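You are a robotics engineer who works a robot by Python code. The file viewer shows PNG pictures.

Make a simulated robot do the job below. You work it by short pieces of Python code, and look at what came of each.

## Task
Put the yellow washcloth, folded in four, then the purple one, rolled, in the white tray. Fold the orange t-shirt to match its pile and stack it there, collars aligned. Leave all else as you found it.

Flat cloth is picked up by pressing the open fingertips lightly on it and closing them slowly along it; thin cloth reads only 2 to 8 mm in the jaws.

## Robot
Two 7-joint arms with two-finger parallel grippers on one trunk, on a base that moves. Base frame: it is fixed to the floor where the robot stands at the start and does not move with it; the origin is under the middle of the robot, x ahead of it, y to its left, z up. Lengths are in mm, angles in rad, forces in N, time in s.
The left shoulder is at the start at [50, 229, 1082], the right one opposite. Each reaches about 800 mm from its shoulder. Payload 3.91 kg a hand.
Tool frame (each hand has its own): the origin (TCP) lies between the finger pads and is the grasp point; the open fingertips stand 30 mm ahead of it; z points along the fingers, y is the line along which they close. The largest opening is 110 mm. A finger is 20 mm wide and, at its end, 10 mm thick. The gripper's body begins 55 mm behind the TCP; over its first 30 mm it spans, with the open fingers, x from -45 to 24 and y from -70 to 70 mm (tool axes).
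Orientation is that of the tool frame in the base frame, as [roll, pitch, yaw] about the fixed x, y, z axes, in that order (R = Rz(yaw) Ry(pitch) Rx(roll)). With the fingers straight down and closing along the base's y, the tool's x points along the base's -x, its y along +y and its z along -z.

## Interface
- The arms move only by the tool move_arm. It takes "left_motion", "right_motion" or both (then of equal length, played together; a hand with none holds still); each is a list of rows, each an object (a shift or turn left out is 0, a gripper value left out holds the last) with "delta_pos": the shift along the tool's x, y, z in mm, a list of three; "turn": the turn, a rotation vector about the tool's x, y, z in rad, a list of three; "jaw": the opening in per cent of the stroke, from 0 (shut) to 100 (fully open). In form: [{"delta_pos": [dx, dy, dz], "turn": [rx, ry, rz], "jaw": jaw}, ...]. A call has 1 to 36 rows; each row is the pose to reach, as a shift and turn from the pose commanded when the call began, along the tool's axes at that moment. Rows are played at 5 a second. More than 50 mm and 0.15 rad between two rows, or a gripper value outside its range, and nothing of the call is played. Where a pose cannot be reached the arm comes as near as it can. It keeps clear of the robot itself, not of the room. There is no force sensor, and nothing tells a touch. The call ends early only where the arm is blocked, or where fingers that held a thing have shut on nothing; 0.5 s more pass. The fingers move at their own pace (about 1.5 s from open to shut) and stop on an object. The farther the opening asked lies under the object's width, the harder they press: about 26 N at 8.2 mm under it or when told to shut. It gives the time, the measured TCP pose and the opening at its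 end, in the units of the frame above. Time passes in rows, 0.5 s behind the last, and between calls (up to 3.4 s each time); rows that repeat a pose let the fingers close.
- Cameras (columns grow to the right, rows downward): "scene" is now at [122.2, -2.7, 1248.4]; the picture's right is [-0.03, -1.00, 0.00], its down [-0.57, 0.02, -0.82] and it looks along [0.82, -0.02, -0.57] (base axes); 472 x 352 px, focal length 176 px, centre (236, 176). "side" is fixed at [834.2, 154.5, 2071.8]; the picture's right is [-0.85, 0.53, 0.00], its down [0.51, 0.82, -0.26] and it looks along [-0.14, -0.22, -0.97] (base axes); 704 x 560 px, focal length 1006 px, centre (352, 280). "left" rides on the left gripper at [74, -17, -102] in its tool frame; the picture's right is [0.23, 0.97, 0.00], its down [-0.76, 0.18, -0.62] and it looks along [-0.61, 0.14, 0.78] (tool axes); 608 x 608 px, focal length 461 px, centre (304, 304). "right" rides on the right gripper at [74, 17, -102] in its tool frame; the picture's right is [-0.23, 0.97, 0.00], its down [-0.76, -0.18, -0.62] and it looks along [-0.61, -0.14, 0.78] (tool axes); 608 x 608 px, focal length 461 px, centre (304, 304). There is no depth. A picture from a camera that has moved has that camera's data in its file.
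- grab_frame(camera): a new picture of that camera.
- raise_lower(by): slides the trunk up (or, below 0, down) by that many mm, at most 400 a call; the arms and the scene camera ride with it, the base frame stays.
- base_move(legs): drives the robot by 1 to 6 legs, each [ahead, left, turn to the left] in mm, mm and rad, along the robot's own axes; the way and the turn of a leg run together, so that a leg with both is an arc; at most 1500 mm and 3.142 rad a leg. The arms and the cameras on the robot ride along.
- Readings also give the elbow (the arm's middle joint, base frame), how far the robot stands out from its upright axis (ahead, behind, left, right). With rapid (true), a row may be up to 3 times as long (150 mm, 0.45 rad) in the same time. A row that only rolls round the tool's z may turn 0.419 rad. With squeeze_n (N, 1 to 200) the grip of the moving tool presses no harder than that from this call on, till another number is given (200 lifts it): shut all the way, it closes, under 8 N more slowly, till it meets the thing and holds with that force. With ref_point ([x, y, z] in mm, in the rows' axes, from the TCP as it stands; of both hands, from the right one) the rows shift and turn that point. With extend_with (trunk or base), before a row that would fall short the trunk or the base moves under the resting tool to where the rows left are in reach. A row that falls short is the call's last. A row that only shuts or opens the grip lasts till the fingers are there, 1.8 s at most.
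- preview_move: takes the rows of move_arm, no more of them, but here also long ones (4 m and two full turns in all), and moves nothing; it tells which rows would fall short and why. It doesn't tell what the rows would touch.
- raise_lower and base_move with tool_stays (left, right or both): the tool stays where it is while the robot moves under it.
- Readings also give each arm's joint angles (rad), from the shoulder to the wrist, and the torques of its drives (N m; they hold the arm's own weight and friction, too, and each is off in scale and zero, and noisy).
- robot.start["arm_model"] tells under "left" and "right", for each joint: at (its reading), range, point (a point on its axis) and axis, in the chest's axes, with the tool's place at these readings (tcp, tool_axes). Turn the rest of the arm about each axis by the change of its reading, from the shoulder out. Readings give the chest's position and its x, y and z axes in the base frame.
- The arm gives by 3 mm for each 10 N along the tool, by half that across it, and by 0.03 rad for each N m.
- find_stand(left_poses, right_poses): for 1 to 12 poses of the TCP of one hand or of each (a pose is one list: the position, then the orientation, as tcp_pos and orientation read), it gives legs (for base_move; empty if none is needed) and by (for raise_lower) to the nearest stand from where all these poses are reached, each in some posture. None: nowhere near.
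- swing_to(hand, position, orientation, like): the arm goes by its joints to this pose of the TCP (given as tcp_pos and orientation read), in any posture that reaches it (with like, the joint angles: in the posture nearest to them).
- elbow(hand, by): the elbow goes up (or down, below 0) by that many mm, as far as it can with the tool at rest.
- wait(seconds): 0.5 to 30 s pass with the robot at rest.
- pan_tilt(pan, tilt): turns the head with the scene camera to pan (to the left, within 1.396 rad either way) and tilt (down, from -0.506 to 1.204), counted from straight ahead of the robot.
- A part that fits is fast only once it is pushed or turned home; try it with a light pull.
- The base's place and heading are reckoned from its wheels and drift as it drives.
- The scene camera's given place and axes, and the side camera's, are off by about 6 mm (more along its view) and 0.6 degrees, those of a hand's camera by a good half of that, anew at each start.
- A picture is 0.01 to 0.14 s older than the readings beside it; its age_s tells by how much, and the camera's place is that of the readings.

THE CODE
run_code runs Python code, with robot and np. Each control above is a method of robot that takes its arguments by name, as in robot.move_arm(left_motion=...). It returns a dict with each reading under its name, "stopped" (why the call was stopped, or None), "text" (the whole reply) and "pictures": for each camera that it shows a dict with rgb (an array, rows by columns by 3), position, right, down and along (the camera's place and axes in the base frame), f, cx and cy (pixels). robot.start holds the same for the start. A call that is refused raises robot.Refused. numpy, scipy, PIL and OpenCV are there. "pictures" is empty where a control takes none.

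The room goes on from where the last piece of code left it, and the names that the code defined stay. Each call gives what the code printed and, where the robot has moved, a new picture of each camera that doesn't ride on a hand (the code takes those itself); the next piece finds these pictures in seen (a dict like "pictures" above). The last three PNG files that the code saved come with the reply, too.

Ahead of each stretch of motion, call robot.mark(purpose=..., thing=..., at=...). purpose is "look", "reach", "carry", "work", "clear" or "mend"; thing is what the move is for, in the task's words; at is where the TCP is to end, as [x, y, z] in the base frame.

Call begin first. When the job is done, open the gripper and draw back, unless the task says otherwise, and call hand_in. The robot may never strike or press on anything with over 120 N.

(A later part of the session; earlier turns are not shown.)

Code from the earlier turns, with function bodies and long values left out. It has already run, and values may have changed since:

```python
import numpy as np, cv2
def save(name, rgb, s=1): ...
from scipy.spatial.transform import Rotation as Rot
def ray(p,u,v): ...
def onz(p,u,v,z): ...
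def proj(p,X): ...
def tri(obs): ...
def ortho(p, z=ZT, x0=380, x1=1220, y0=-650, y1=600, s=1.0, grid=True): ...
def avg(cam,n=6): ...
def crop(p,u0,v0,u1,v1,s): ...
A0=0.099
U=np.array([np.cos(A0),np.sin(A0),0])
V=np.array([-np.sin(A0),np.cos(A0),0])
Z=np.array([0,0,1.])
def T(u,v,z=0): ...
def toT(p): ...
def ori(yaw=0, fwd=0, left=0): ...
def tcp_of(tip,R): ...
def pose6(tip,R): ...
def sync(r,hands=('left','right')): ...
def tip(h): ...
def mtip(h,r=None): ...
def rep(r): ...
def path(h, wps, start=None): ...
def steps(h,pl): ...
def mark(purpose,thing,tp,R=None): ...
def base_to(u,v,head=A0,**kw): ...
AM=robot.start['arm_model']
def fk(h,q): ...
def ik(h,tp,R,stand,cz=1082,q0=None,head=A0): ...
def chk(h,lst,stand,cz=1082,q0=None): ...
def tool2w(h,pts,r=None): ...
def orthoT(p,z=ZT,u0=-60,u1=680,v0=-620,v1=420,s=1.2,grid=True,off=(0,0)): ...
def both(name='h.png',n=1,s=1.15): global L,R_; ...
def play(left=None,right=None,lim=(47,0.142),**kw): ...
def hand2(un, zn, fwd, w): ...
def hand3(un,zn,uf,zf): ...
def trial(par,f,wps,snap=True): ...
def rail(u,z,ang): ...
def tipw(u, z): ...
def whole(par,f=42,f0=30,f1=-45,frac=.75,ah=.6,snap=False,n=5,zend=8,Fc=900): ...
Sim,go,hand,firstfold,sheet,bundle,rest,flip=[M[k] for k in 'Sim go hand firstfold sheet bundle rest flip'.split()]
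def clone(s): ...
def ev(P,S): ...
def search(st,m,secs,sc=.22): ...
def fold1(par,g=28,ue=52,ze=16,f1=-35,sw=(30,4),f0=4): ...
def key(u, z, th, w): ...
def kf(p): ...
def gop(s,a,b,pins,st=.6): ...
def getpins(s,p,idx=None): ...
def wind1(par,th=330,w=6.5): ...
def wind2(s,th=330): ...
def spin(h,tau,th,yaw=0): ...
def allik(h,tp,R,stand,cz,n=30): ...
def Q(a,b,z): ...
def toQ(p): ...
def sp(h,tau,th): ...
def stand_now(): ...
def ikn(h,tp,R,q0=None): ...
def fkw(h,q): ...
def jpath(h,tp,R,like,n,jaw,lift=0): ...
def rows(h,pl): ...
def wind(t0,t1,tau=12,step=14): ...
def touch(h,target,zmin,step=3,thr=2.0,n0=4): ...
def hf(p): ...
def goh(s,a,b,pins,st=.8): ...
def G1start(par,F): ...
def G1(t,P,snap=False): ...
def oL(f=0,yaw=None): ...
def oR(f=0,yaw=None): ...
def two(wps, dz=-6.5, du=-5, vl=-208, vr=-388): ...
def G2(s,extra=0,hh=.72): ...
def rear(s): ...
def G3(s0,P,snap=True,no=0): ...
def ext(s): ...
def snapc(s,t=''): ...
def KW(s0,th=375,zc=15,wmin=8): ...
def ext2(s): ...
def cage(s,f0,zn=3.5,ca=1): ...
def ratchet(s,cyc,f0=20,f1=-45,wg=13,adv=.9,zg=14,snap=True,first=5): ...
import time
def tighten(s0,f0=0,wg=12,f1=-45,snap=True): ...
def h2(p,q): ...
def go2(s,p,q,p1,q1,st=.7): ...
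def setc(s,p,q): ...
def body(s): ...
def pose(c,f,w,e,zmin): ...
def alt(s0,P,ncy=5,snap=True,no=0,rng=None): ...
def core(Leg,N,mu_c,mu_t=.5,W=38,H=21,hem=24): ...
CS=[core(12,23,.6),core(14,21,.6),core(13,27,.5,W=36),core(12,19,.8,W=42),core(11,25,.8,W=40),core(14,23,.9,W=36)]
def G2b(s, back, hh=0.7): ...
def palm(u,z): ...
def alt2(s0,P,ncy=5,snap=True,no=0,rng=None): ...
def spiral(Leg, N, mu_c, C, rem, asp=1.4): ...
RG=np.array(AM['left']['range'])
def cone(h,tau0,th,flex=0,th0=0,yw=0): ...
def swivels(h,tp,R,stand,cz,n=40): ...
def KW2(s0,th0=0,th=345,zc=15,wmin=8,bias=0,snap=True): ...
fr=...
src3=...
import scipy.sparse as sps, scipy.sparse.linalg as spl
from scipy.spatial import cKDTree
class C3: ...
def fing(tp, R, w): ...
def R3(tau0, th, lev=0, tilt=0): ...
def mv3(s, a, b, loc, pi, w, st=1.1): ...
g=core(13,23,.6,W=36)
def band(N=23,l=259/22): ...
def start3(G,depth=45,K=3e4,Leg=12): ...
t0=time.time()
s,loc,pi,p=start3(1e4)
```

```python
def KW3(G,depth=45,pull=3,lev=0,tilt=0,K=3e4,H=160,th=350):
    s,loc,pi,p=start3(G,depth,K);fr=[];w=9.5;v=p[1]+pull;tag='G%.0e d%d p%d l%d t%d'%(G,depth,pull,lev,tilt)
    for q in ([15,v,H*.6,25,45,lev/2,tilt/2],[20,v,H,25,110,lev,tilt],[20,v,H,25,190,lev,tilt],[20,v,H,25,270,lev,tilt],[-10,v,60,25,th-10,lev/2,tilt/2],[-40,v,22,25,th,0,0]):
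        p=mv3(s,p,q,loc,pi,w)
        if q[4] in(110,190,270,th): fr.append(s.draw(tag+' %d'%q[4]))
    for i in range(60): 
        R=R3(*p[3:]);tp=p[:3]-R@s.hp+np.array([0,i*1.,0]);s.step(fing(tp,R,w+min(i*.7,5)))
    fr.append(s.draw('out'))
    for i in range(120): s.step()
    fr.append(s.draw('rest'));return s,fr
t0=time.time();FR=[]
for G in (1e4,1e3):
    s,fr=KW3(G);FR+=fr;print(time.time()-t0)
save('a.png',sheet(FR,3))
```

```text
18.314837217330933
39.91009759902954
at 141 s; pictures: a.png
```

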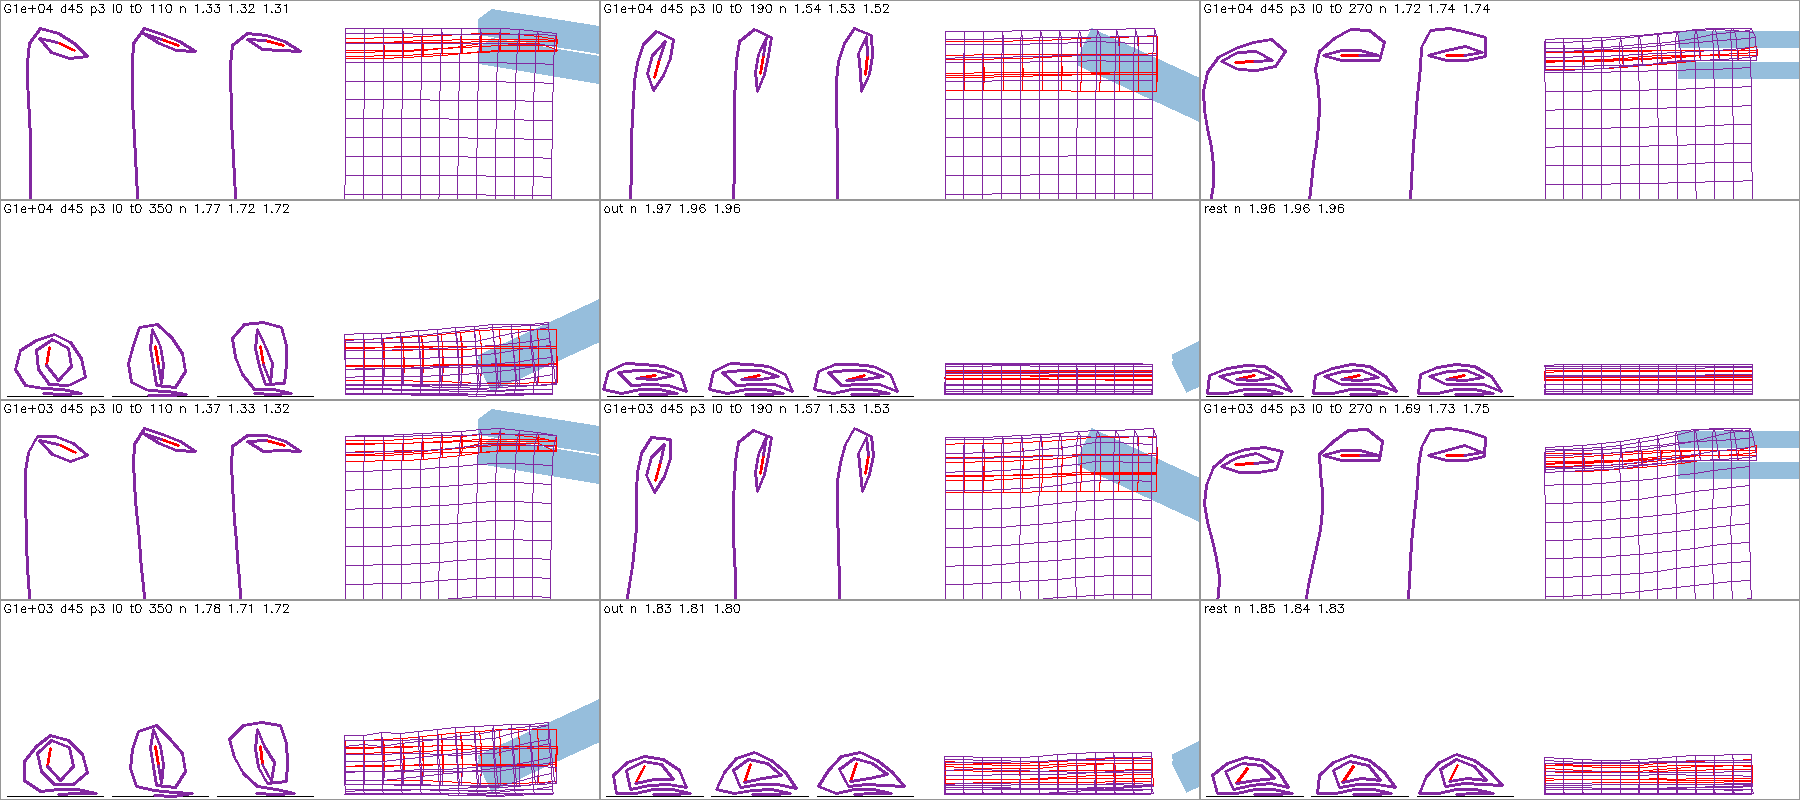

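```python
def from2(s2,G,K=3e4):
    l=s2.l;M=int(round(129.5/l))+1;x=np.zeros((s2.N,M,3));x[...,0]=s2.x[:,0,None];x[...,2]=s2.x[:,1,None];x[...,1]=np.arange(M)*l
    s=C3(x,l,Leg=s2.B**(1/3),K=K,G=G,mu=s2.mu)
    for i in range(25): s.step()
    return s
def grip3(s,depth=45,tau=28,th0=0,bias=0,zl=4.,wend=9):
    X=s.x.reshape(s.N,s.M,3)[:,-4];a=X[:,0].min()-1.5;b=X[X[:,2]>4.2,0].max()+1.5;R=R3(tau,th0);w0=b-a+8
    for w in np.arange(w0,wend,-1.):
        tp=np.array([(a+b)/2-bias*(w0-w)/2,129.5-depth,0.]);B=fing(tp,R,w);lo=[c[2]-np.abs(Rr[2])@hs for c,Rr,hs in B];fu=np.argsort([c[0] for c,_,_ in B])
        tp[2]=max(1-lo[fu[0]],zl-lo[fu[1]]);s.step(fing(tp,R,w))
    for i in range(8): s.step(fing(tp,R,w))
    q=(s.x-tp)@R;pi=np.where((np.abs(q[:,0])<11)&(np.abs(q[:,1])<w/2+1)&(q[:,2]<1))[0]
    c=tp+Rot.from_rotvec([0,np.radians(th0),0]).apply([0,0,5.]);s.hp=(c-tp)@R;return q[pi],pi,np.r_[c,tau,th0,0,0],w
def KW3b(s2,G,th0=0,bias=0,th=365,depth=45,tau=28,pull=3,lev=0,tilt=0,show=(0,1,2)):
    s=from2(s2,G);loc,pi,p,w=grip3(s,depth,tau,th0,bias);tag='G%.0e t%d b%.1f'%(G,th0,bias);fr=[s.draw(tag+' pins%d'%len(pi))];v=p[1]+pull
    for q in ([40,v,100,tau,45,lev/2,tilt/2],[50,v,170,tau,110,lev,tilt],[50,v,170,tau,270,lev,tilt],[50,v,110,tau,th-10,lev/2,tilt/2],[40,v,80,tau,th-5,0,0],[-20,v,45,tau,th,0,0],[-60,v,20,tau,th,0,0]): p=mv3(s,p,q,loc,pi,w)
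    fr.append(s.draw('landed'))
    for i in range(60):
        R=R3(*p[3:]);tp=p[:3]-R@s.hp+np.array([0,i*1.,i*.15]);s.step(fing(tp,R,w+min(i*.7,5)))
    for i in range(100): s.step()
    fr.append(s.draw('rest'));return s,fr
C23=[core(12,23,.6,W=38,H=21,hem=26),core(14,23,.8,W=38,H=21,hem=24),core(12,21,.7,W=38,H=21,hem=24)]
t0=time.time();FR=[];ST=[]
for s2 in C23[:2]:
    for th0,bias in((0,0),(-22,0),(0,.8)):
        s,fr=KW3b(s2,4e3,th0,bias);FR+=fr;ST.append(s);print(time.time()-t0)
save('a.png',sheet(FR,3))
```

```text
26.37653374671936
54.87501120567322
83.91865682601929
104.66832137107849
123.03589534759521
141.88933300971985
at 141 s; pictures: a.png
```

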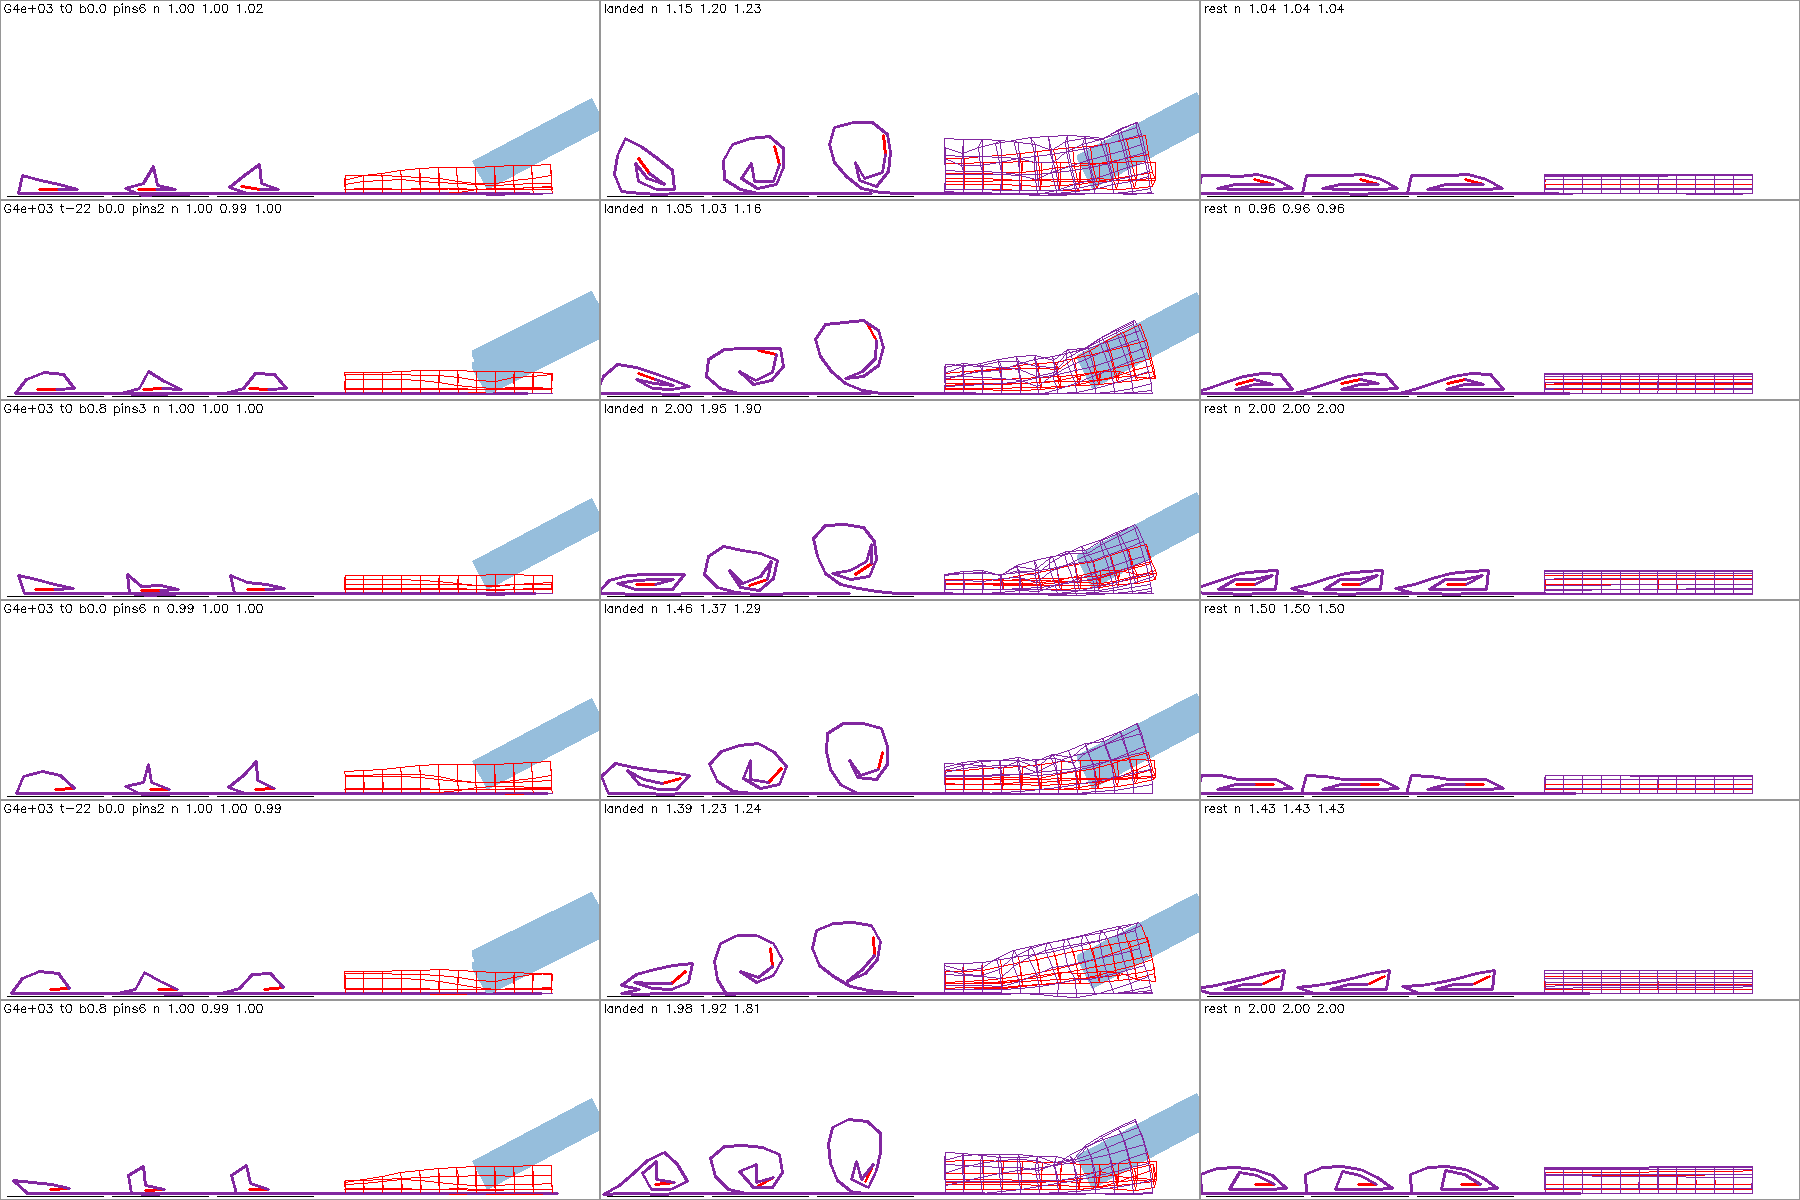

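```python
src3b=src3.replace("D=sps.vstack(D);s.Hb=","D=sps.vstack(D).tocsr();s.D=D;s.Bk=Leg**3/l**2;s.nb=D.shape[0]-(N-1)*(M-1);s.Hb=")
src3b=src3b.replace("pi=np.array(pi,int);n=len(s.x);","kk=np.linalg.norm(s.D@s.x,axis=1);an=np.clip(2*np.arcsin(np.clip(kk/2/s.l,0,1)),.01,2.7);wb=an/np.sin(an);wb[s.nb:]=1;s.wb=.5*wb+.5*getattr(s,'wb',wb);s.Hb=sps.kron(s.D.T@sps.diags(s.wb*s.Bk)@s.D,sps.eye(3)).tocsr()\n        pi=np.array(pi,int);n=len(s.x);").replace("kc=3000.","kc=8000.").replace(",6000)",",20000)")
exec(src3b)
def grip3(s,depth=45,tau=28,th0=0,bias=0,zl=1.5,wend=15,mar=8,zn=-.5):
    X=s.x.reshape(s.N,s.M,3)[:,-4];a=X[:,0].min()-1.5;b=X[X[:,2]>4.2,0].max()+1.5;R=R3(tau,th0);w0=b-a+mar
    for w in np.arange(w0,wend,-.8):
        tp=np.array([(a+b)/2-bias*(w0-w)/2,129.5-depth,0.]);B=fing(tp,R,w);lo=[c[2]-np.abs(Rr[2])@(hs-2.5)-2.5 for c,Rr,hs in B];fu=np.argsort([c[0] for c,_,_ in B])
        tp[2]=max(zn-lo[fu[0]],zl-lo[fu[1]]);s.step(fing(tp,R,w))
    for i in range(8): s.step(fing(tp,R,w))
    q=(s.x-tp)@R;pi=np.where((np.abs(q[:,0])<11.5)&(np.abs(q[:,1])<w/2+1)&(q[:,2]<1.5))[0]
    c=tp+Rot.from_rotvec([0,np.radians(th0),0]).apply([0,0,3.]);s.hp=(c-tp)@R;return q[pi],pi,np.r_[c,tau,th0,0,0],w
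def KW3b(s2,G,th0=0,bias=0,th=365,depth=45,tau=28,pull=3,lev=0,tilt=0,**kw):
    s=from2(s2,G);loc,pi,p,w=grip3(s,depth,tau,th0,bias,**kw);tag='G%.0e t%d b%.1f d%d l%d'%(G,th0,bias,depth,lev);fr=[s.draw(tag+' pins%d'%len(pi))];v=p[1]+pull
    for q in ([40,v,100,tau,45,lev/2,tilt/2],[50,v,170,tau,110,lev,tilt],[50,v,170,tau,270,lev,tilt],[50,v,110,tau,th-10,lev/2,tilt/2],[40,v,80,tau,th-5,0,0],[-20,v,45,tau,th,0,0],[-60,v,18,tau,th,0,0]): p=mv3(s,p,q,loc,pi,w)
    fr.append(s.draw('landed'))
    for i in range(60):
        R=R3(*p[3:]);tp=p[:3]-R@s.hp+np.array([0,i*1.,i*.15]);s.step(fing(tp,R,w+min(i*.7,4)))
    for i in range(100): s.step()
    fr.append(s.draw('rest'));return s,fr
t0=time.time();FR=[];ST=[]
for s2 in C23[1:]:
    for kw in (dict(),dict(depth=32,lev=15),dict(bias=.8,zl=3.3,wend=10,lev=15)):
        s,fr=KW3b(s2,4e3,**kw);FR+=fr;ST.append(s);print(time.time()-t0)
save('a.png',sheet(FR,3))
```

```text
19.351844549179077
40.118921518325806
61.446853160858154
77.11381030082703
95.58188104629517
113.25528740882874
at 141 s; pictures: a.png
```

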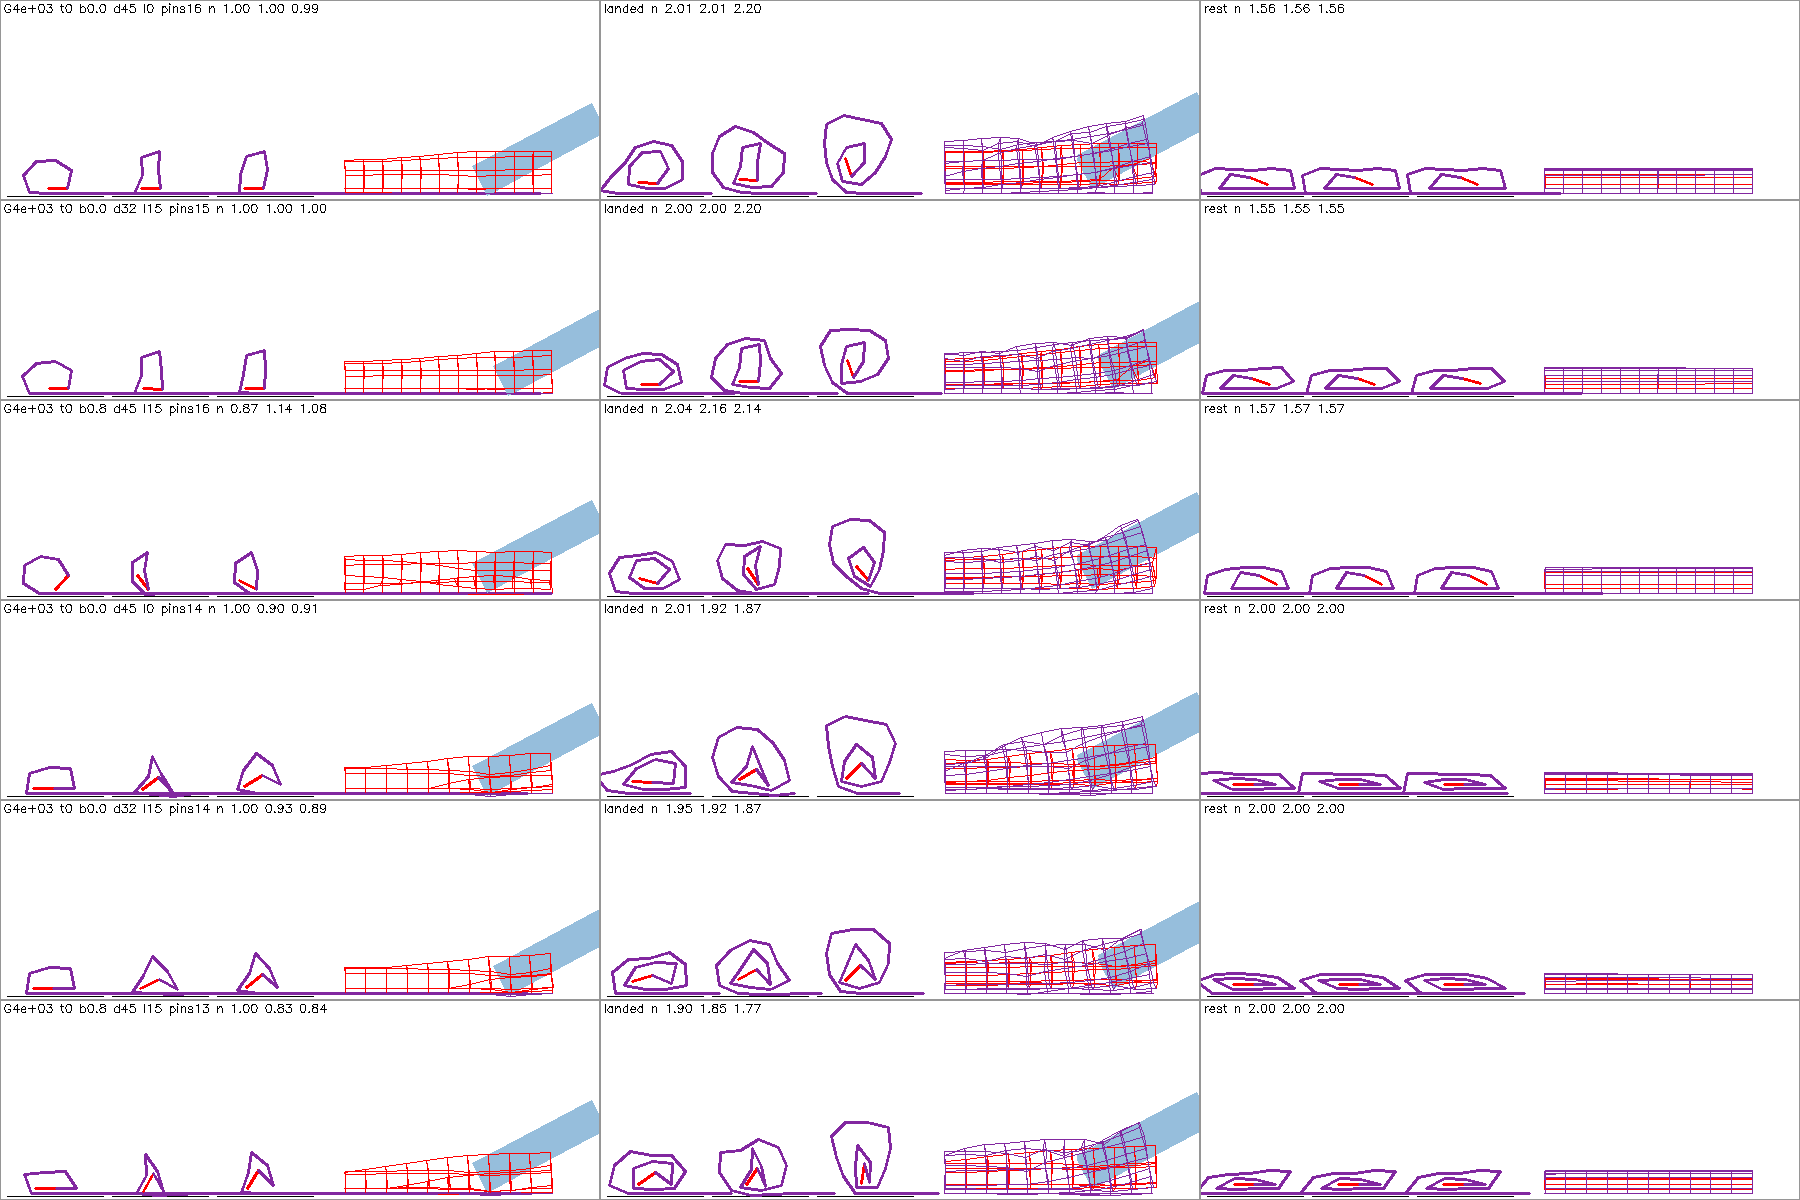

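```python
def size3(s):
    X=s.x.reshape(s.N,s.M,3);o=[]
    for j in(0,-1):
        P=X[:,j];m=P[:,2]>3.5;a=P[:,0].min()-1.5;b=P[m,0].max()+1.5;o+=[b-a,P[:,2].max()+1.5,P[-1,0]-b]
    return np.round(o)
C23.append(core(13,23,.7,W=40,H=21,hem=27));print([ (np.round(ext(c)),np.round(c.x[:3].ravel())) for c in C23])
t0=time.time();FR=[];ST=[]
for s2 in (C23[1],C23[3]):
    for kw in (dict(depth=20,lev=25,tau=25,pull=5,wend=12),dict(depth=20,lev=0,tau=25,pull=5,wend=12),dict(depth=28,lev=25,tau=25,pull=5,wend=10,bias=.8,zl=2.6),dict(depth=12,lev=20,tau=25,pull=6,wend=12)):
        s,fr=KW3b(s2,4e3,th=380,**kw);FR+=fr;ST.append(s);print(kw,size3(s),s.turns()[[0,-1]])
save('a.png',sheet(FR,3))
```

```text
[(array([-0., 33., 16.]), array([11.,  4., 22.,  4., 34.,  5.])), (array([-8., 26., 23.]), array([12.,  4., 24.,  5., 25., 16.])), (array([ 6., 38., 20.]), array([12.,  4., 25.,  4., 38.,  4.])), (array([-1., 36., 21.]), array([12.,  4., 23.,  4., 35.,  4.]))]
{'depth': 20, 'lev': 25, 'tau': 25, 'pull': 5, 'wend': 12} [46. 24. 40. 46. 25. 38.] [2. 2.]
{'depth': 20, 'lev': 0, 'tau': 25, 'pull': 5, 'wend': 12} [46. 25. 40. 47. 25. 38.] [2. 2.]
{'depth': 28, 'lev': 25, 'tau': 25, 'pull': 5, 'wend': 10, 'bias': 0.8, 'zl': 2.6} [50. 25. 53. 52. 26. 51.] [1.99 2.  ]
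{'depth': 12, 'lev': 20, 'tau': 25, 'pull': 6, 'wend': 12} [46. 26. 47. 48. 25. 45.] [2.01 2.  ]
{'depth': 20, 'lev': 25, 'tau': 25, 'pull': 5, 'wend': 12} [47. 27. 25. 47. 27. 25.] [2.03 2.1 ]
{'depth': 20, 'lev': 0, 'tau': 25, 'pull': 5, 'wend': 12} [49. 26. 22. 50. 25. 21.] [2.04 2.05]
{'depth': 28, 'lev': 25, 'tau': 25, 'pull': 5, 'wend': 10, 'bias': 0.8, 'zl': 2.6} [49. 24. 42. 50. 24. 41.] [2.   2.02]
{'depth': 12, 'lev': 20, 'tau': 25, 'pull': 6, 'wend': 12} [45. 25. 36. 48. 23. 34.] [1.97 1.87]
at 141 s; pictures: a.png
```

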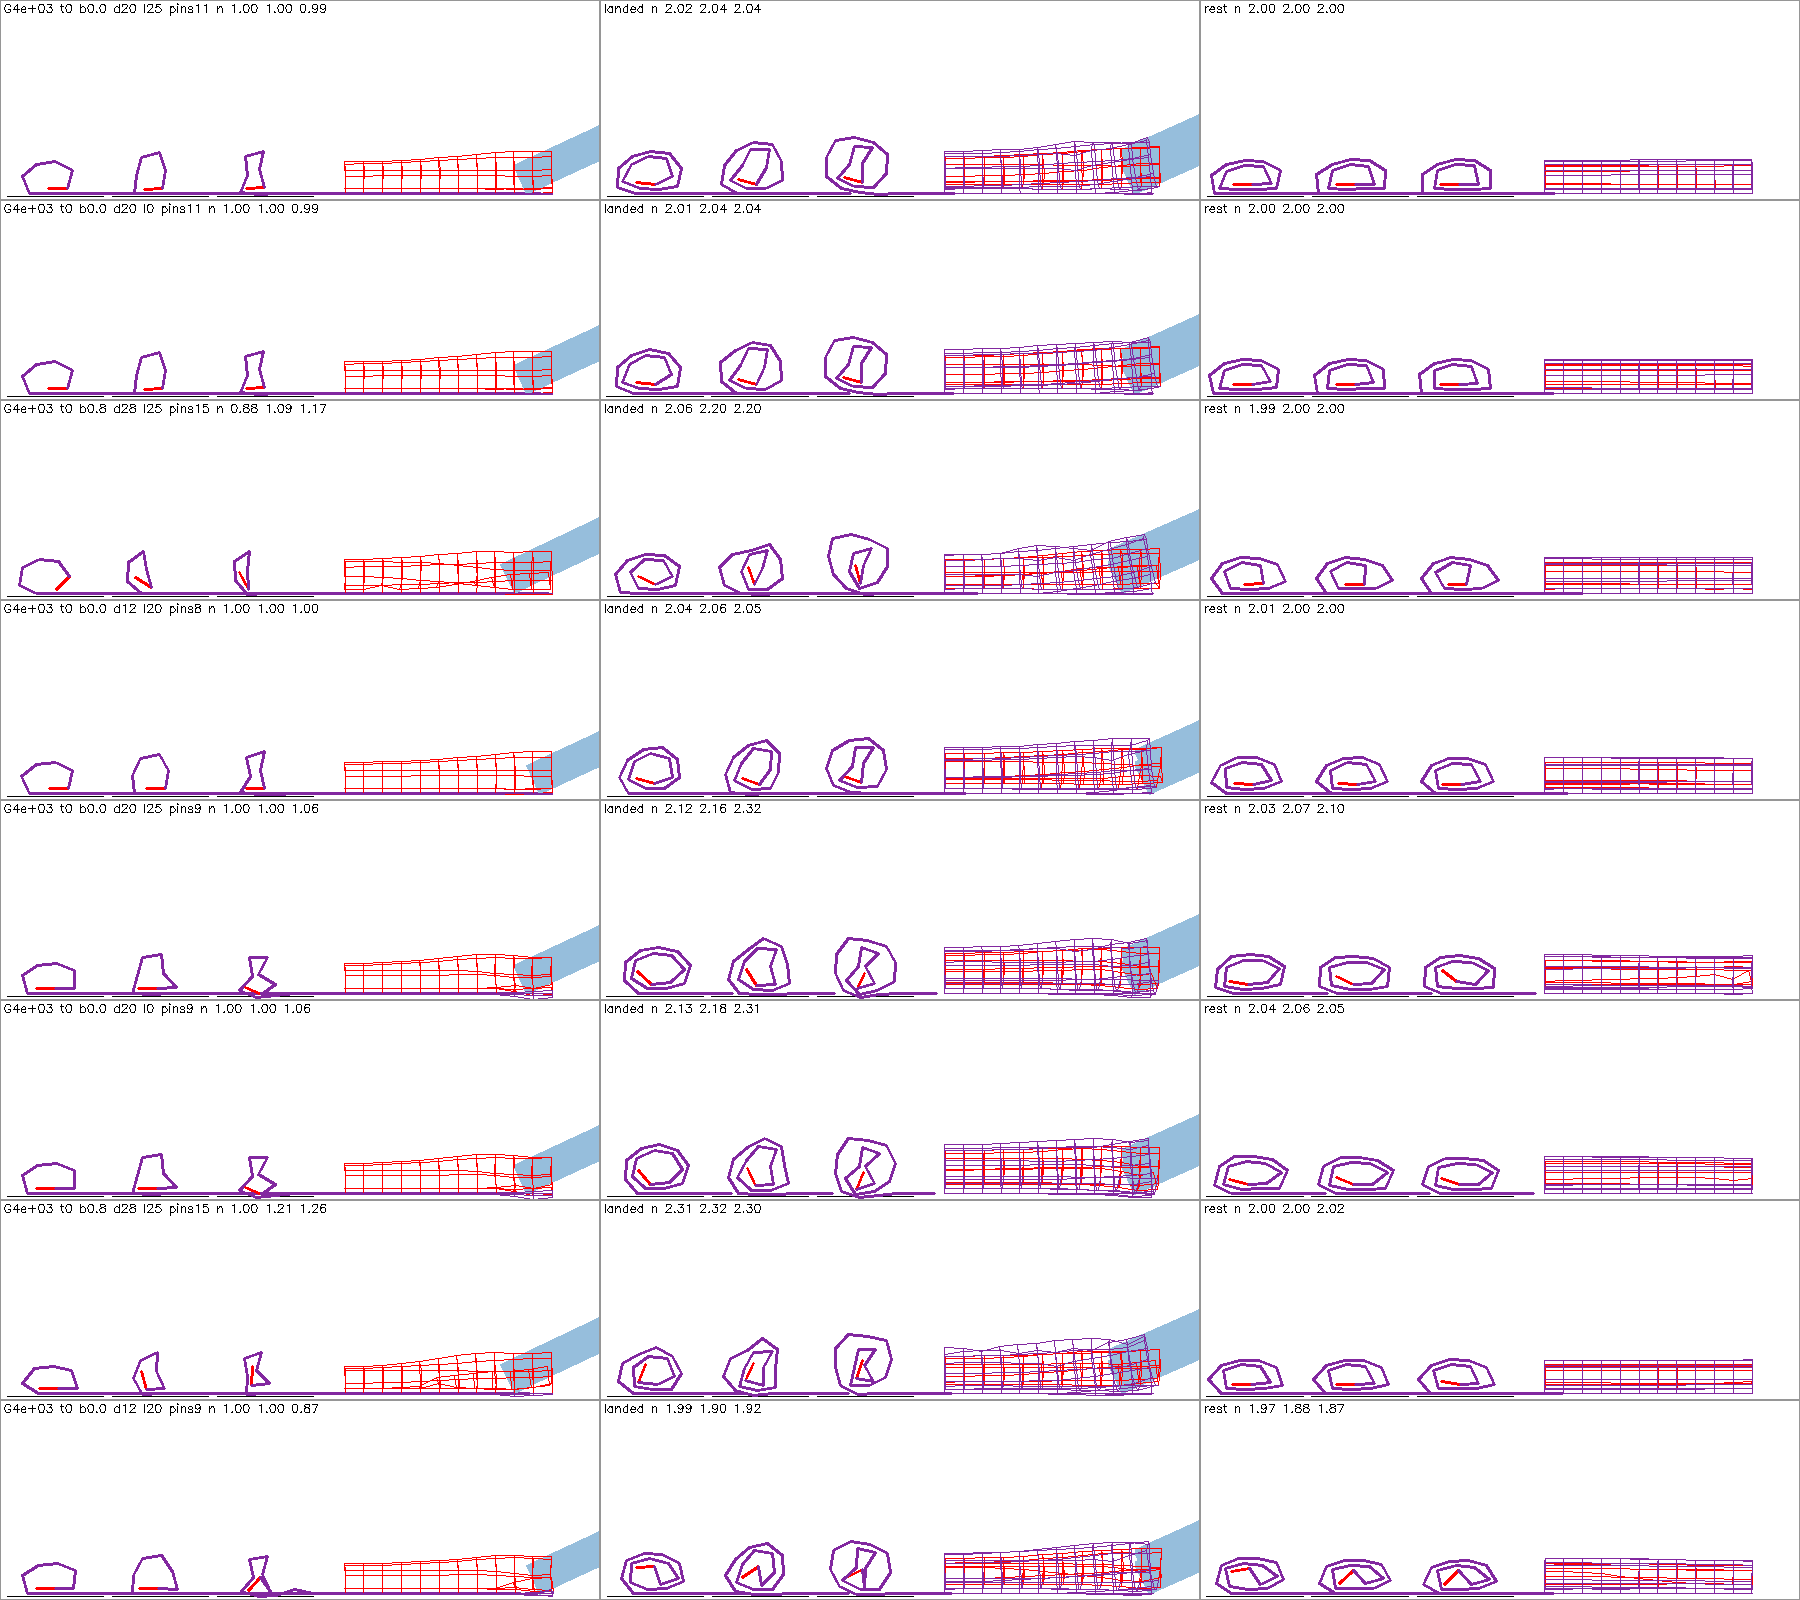

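```python
_from2=from2
t0=time.time();FR=[]
for K,G,kw in ((5e3,1e3,dict(th=375)),(1e5,4e4,dict(th=375)),(3e4,4e3,dict(th=345,tilt=12)),(3e4,5e2,dict(th=375,pull=2))):
    from2=lambda s2,G:_from2(s2,G,K)
    s,fr=KW3b(C23[3],G,**{**dict(depth=24,lev=22,tau=26,pull=5,wend=11,bias=.4,zl=2.),**kw});FR+=fr;ST.append(s);print(K,G,kw,size3(s),s.turns()[[0,-1]])
from2=_from2
save('a.png',sheet(FR,3))
# how far the spin goes at the landing pose
for u,cz,tau,yw in ((60,1275,28,0),(60,1275,35,0),(60,1275,28,12),(20,1275,30,0),(60,1200,30,0),(60,1200,30,12),(100,1275,30,0)):
    best=None
    for th in range(330,420,10):
        R=spin('left',tau,th);R=Rot.from_rotvec(Z*np.radians(yw))*R
        q,e=ik('left',T(u,110,820),R,(-168,0),cz,[1,.9,-2.3,1.75,.5,.5,2.9])
        if e<1.5: best=(th,q)
    print(u,cz,tau,yw,best)
```

```text
5000.0 1000.0 {'th': 375} [43. 22. 64. 51. 20. 56.] [2.01 2.  ]
100000.0 40000.0 {'th': 375} [50. 24. 34. 50. 24. 34.] [2. 2.]
30000.0 4000.0 {'th': 345, 'tilt': 12} [48. 23. 36. 49. 23. 35.] [2. 2.]
30000.0 500.0 {'th': 375, 'pull': 2} [47. 25. 41. 50. 23. 33.] [2.02 2.  ]
60 1275 28 0 (350, array([ 1.11,  0.93, -2.42,  1.84,  0.6 ,  0.44,  2.95]))
60 1275 35 0 (410, array([ 0.43,  1.11, -1.49,  1.94,  2.1 , -0.36,  2.29]))
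60 1275 28 12 (380, array([ 1.09,  0.92, -2.51,  1.91,  1.2 ,  0.52,  2.95]))
20 1275 30 0 (360, array([ 1.04,  0.99, -2.4 ,  1.94,  0.68,  0.35,  2.95]))
60 1200 30 0 (410, array([ 0.55,  1.26, -1.53,  2.13,  2.26, -0.38,  2.24]))
60 1200 30 12 (410, array([ 0.18,  1.28, -1.25,  2.21,  2.12, -0.18,  2.36]))
100 1275 30 0 (410, array([ 0.36,  1.03, -1.31,  1.78,  2.27, -0.54,  2.13]))
at 141 s; pictures: a.png
```

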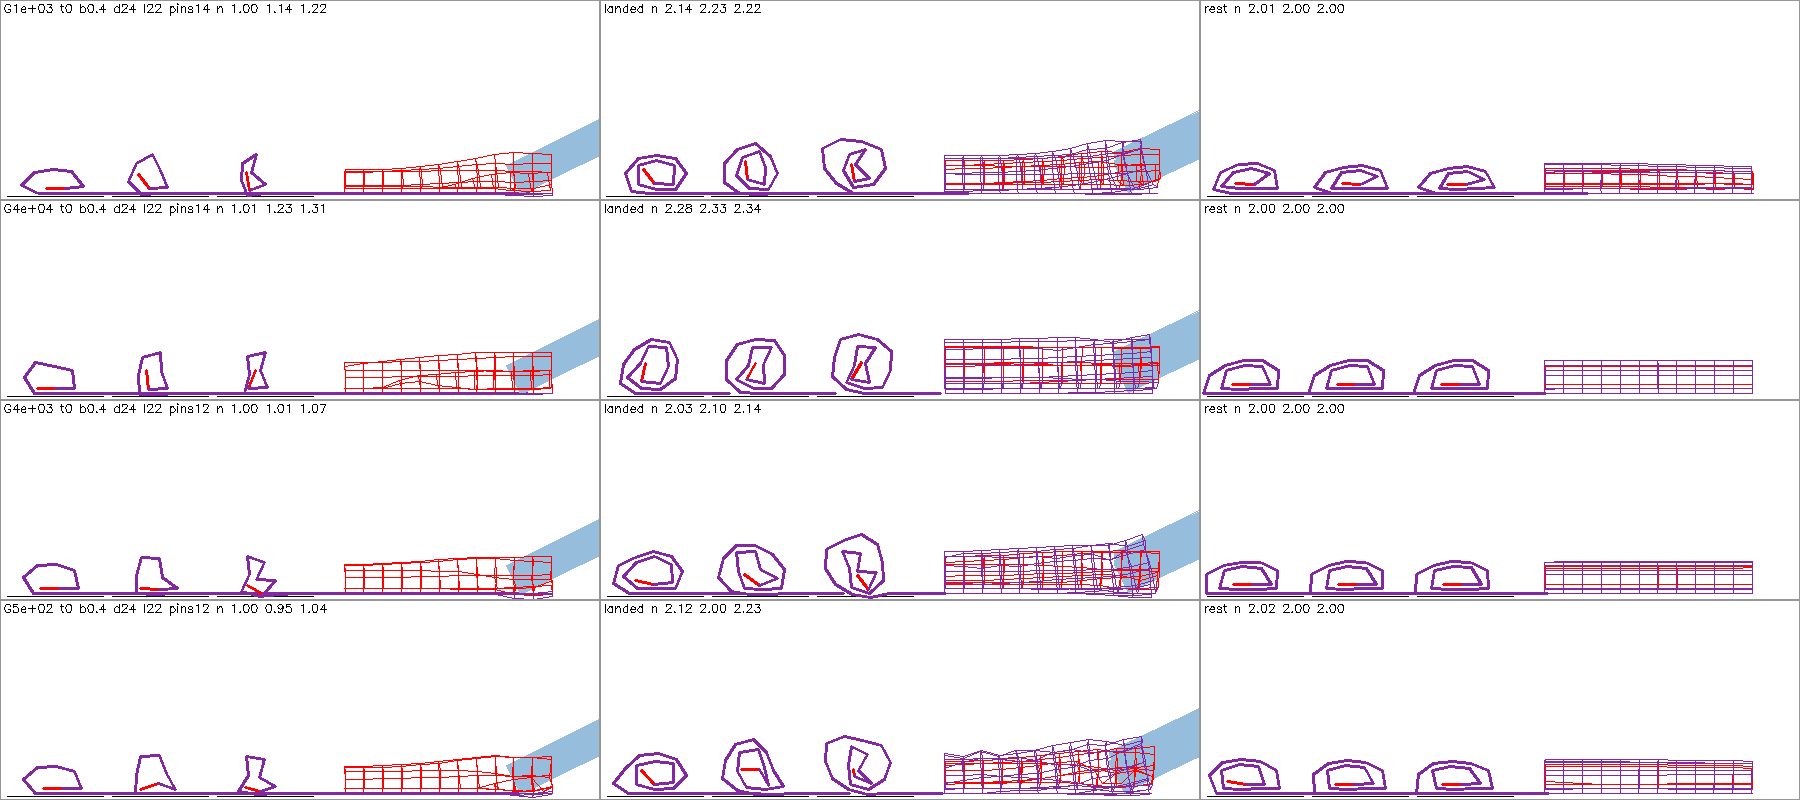

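```python
YK=-1.2
def kp(h,tau,th,yw=0):
    sg=1 if h=='left' else -1
    return Rot.from_rotvec(Z*np.radians(sg*yw+YK))*spin(h,tau,th)
def kseq(keys,dz=0,vc=-294):
    # keys: (u,z,half,tau,th,yw)
    o={}
    for h in('left','right'):
        sg=1 if h=='left' else -1
        o[h]=[(T(u+(0 if sg>0 else 0),vc+sg*hf_,z+dz-(0 if sg>0 else 5)),kp(h,tau,th,yw),10) for u,z,hf_,tau,th,yw in keys]
    return o
def pv(o):
    r=robot.preview_move(**{h+'_motion':rows(h,p) for h,p in o.items()});print(r['text']);return r
def kk(thE,yw,uE=55,tauE=29,uS=100):
    return [(260,880,95,65,0,0),(215,860,104,45,0,0),(198,845,107,29,0,0),(198,813,107,29,0,0),(190,900,109,20,20,0),(150,960,112,5,60,0)]+[(uS,960,112,3,t,0) for t in(100,140,180,220,260,290)]+[(uS+20,940,112,8,315,0),(uS+15,900,112,18,thE-15,yw/2),(uE+25,850,112,tauE-3,thE-5,yw),(uE,822,112,tauE,thE,yw)]
for dz in (0,-130):
    for thE,yw in((345,0),(375,10)):
        print('---',dz,thE,yw);pv(kseq(kk(thE,yw),dz))
```

```text
--- 0 345 0
left hand would fall short: row 13, 14, 15, 16 (row 13: joint 3, 7 at its end (1 is at the shoulder); short by 8.0 mm and 0.244 rad; another posture of the arm reaches the last pose; with extend_with the robot looks for a place from which the rows are in reach)
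right hand would fall short: row 14, 15, 16 (row 14: joint 3, 7 at its end (1 is at the shoulder); short by 13.0 mm and 0.175 rad; another posture of the arm reaches the last pose; with extend_with the robot looks for a place from which the rows are in reach)
--- 0 375 10
left hand would fall short: row 13, 14, 15, 16 (row 13: joint 3, 7 at its end (1 is at the shoulder); short by 8.0 mm and 0.244 rad; another posture of the arm reaches the last pose; with extend_with the robot looks for a place from which the rows are in reach)
right hand would fall short: row 14, 15 (row 14: joint 3, 7 at its end (1 is at the shoulder); short by 12.0 mm and 0.942 rad; another posture of the arm reaches the last pose; with extend_with the robot looks for a place from which the rows are in reach)
--- -130 345 0
every row is in reach
--- -130 375 10
left hand would fall short: row 14, 15, 16 (row 14: joint 3, 7 at its end (1 is at the shoulder); short by 7.0 mm and 0.559 rad; another posture of the arm reaches the last pose; with extend_with the robot looks for a place from which the rows are in reach)
right hand would fall short: row 14, 15 (row 14: joint 3, 7 at its end (1 is at the shoulder); short by 4.0 mm and 0.227 rad; another posture of the arm reaches the last pose; with extend_with the robot looks for a place from which the rows are in reach)
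at 141 s; pictures: scene, side
```

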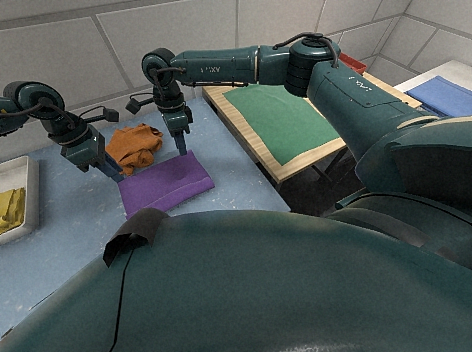

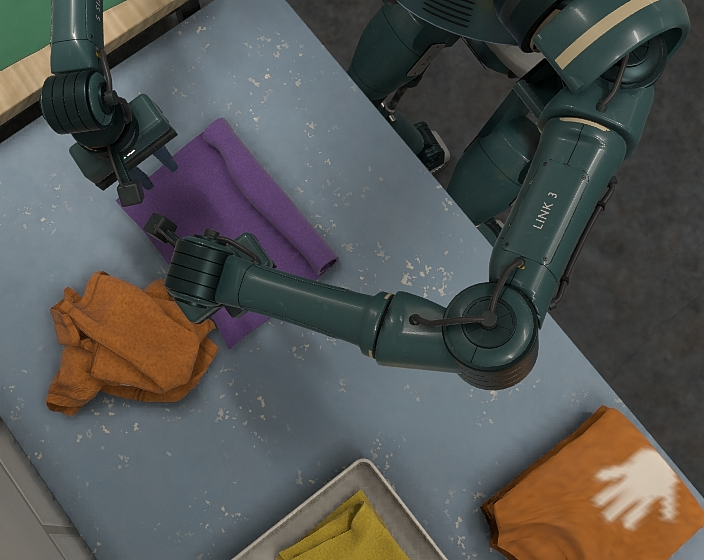

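```python
def kk2(end):
    return [(260,880,95,65,0,0),(215,860,104,45,0,0),(198,845,107,29,0,0),(198,813,107,29,0,0),(190,900,109,20,20,0),(150,950,112,5,60,0)]+[(110,950,112,3,t,0) for t in(100,140,180,220,260,290)]+end
for end in ([(125,925,112,8,310,0),(120,890,112,18,325,2),(85,850,112,25,340,6),(55,825,112,29,355,8),(45,822,112,29,365,10)],
            [(125,925,112,8,310,0),(115,890,112,18,325,2),(80,850,112,26,340,6),(45,825,112,30,360,10),(40,822,112,31,375,12)],
            [(125,925,112,8,310,0),(115,890,112,18,325,2),(80,850,112,26,340,4),(45,825,112,31,355,5),(40,822,112,33,375,6),(40,822,112,34,400,6)]):
    print('---');pv(kseq(kk2(end),-133))
```

```text
---
right hand would fall short: row 17 (row 17: the arm would meet the robot's body; short by 3.0 mm and 0.07 rad; the last pose is in reach with the trunk moved by -50.0 mm; with extend_with the robot looks for a place from which the rows are in reach)
---
left hand would fall short: row 17 (row 17: the arm would meet the robot's body; short by 2.0 mm and 0.192 rad; another posture of the arm reaches the last pose; with extend_with the robot looks for a place from which the rows are in reach)
right hand would fall short: row 17 (row 17: the arm would meet the robot's body; short by 9.0 mm and 1.344 rad; the last pose is in reach with the trunk moved by -50.0 mm; with extend_with the robot looks for a place from which the rows are in reach)
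---
left hand would fall short: row 18 (row 18: joint 3, 7 at its end (1 is at the shoulder); short by 3.0 mm and 1.763 rad; another posture of the arm reaches the last pose; with extend_with the robot looks for a place from which the rows are in reach)
right hand would fall short: row 17, 18 (row 17: the arm would meet the robot's body; short by 3.0 mm and 1.047 rad; another posture of the arm reaches the last pose; with extend_with the robot looks for a place from which the rows are in reach)
at 141 s; pictures: scene, side
```

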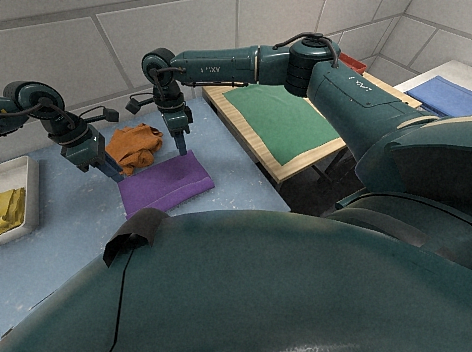

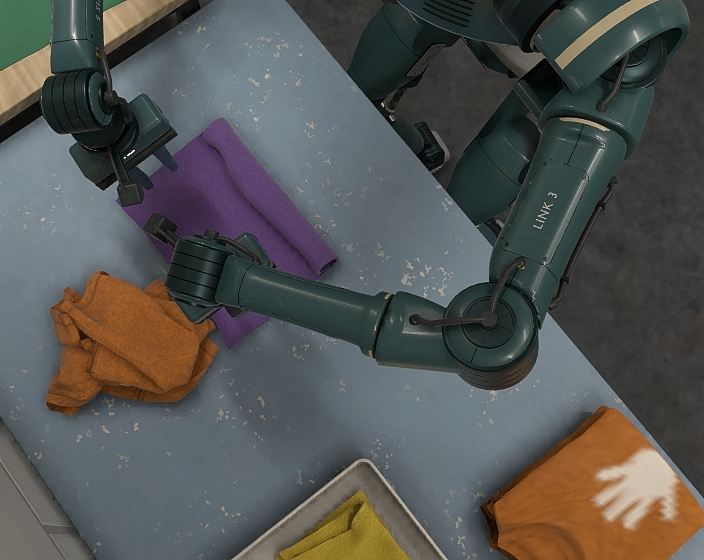

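```python
mark('reach','purple washcloth',T(197,-187,815),kp('left',29,0))
r=robot.raise_lower(by=130,tool_stays='both');sync(r);rep(r)
pl=path('left',[(8,T(197,-183,852),kp('left',29,0),58)]);pr=path('right',[(8,T(201,-403,848),kp('right',29,0),58)])
play(pl,pr)
both()
```

```text
t 143.4 stopped None base [324.4, -336.8, 0.043] chest z 1273.7
  left tip(T) [ 300.76 -207.5   883.46] err [0. 0. 0.] open 27.9 q [1.412, 0.527, -1.901, 1.388, -1.41, 1.164, -0.723] tq [15.62, 1.05, 4.61, 0.05, 0.24, 0.01, -0.06]
  right tip(T) [ 297.6  -388.56  876.97] err [0. 0. 0.] open 27.6 q [1.269, 0.26, -1.688, 1.183, -1.557, 1.299, -0.688] tq [15.66, 0.0, 5.88, 1.2, 0.24, 0.14, 0.0]
t 145.4 stopped None base [324.4, -336.8, 0.043] chest z 1273.8
  left tip(T) [ 196.75 -182.91  852.49] err [-0.25  0.06  0.49] open 57.9 q [0.641, 1.042, -1.386, 1.583, -0.637, 0.735, -1.93] tq [8.44, 6.1, 4.31, 2.34, 0.55, 0.16, -0.13]
  right tip(T) [ 201.71 -403.49  848.14] err [ 0.75 -0.41  0.14] open 57.8 q [0.586, 0.775, -1.232, 1.532, -1.0, 0.744, -1.632] tq [9.6, 2.63, 5.29, 3.46, 0.72, 0.2, -0.08]
at 145 s; pictures: scene, side, h.png
```

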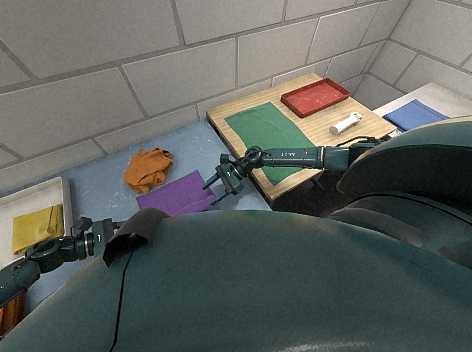

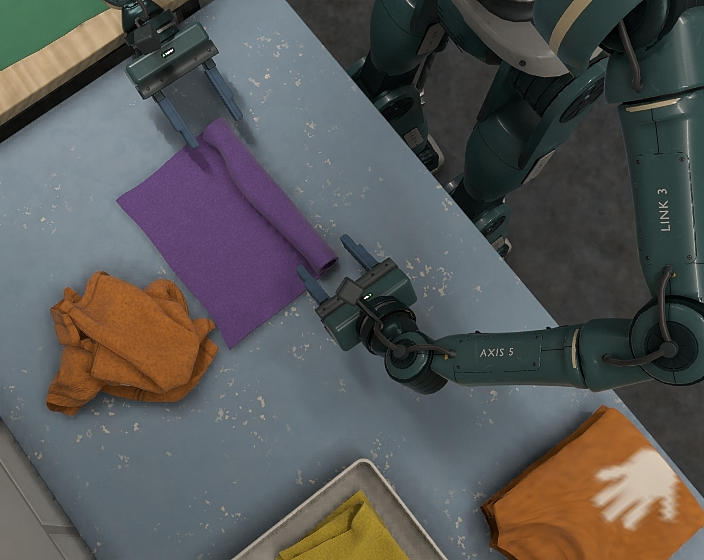

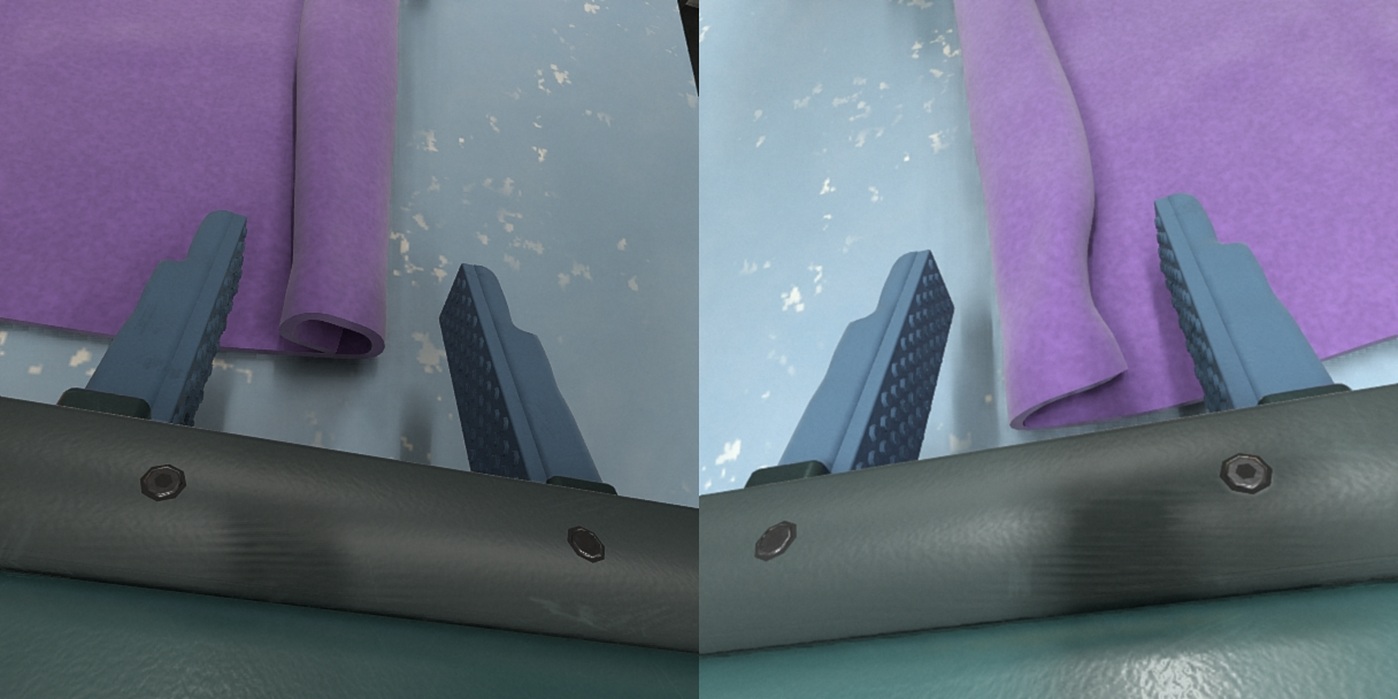

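```python
L=avg('left',5);R_=avg('right',5);sd=avg('side',6);LK,RK,SK=L,R_,sd
save('a.png',np.hstack([crop(L,210,220,370,340,4),crop(R_,245,260,405,380,4)]))
save('b.png',np.hstack([orthoT(L,812,140,260,-260,-140,5),orthoT(R_,808,140,260,-450,-330,5)]))
save('c.png',orthoT(sd,812,140,380,-460,-140,3.5))
for nm,p,pts in (('L',L,[(243,283,812),(333,298,812),(292,306,808),(305,311,804)]),('R',R_,[(270,367,808),(372,322,810),(290,372,800)])):
    for a,b,z in pts: print(nm,a,b,toT(onz(p,a,b,z)))
```

```text
L 243 283 [ 213.66 -180.03  812.  ]
L 333 298 [ 176.57 -180.25  812.  ]
L 292 306 [ 192.51 -175.4   808.  ]
L 305 311 [ 186.26 -175.81  804.  ]
R 270 367 [ 175.44 -432.7   808.  ]
R 372 322 [ 217.29 -423.54  810.  ]
R 290 372 [ 181.44 -433.9   800.  ]
at 145 s; pictures: a.png, b.png, c.png
```

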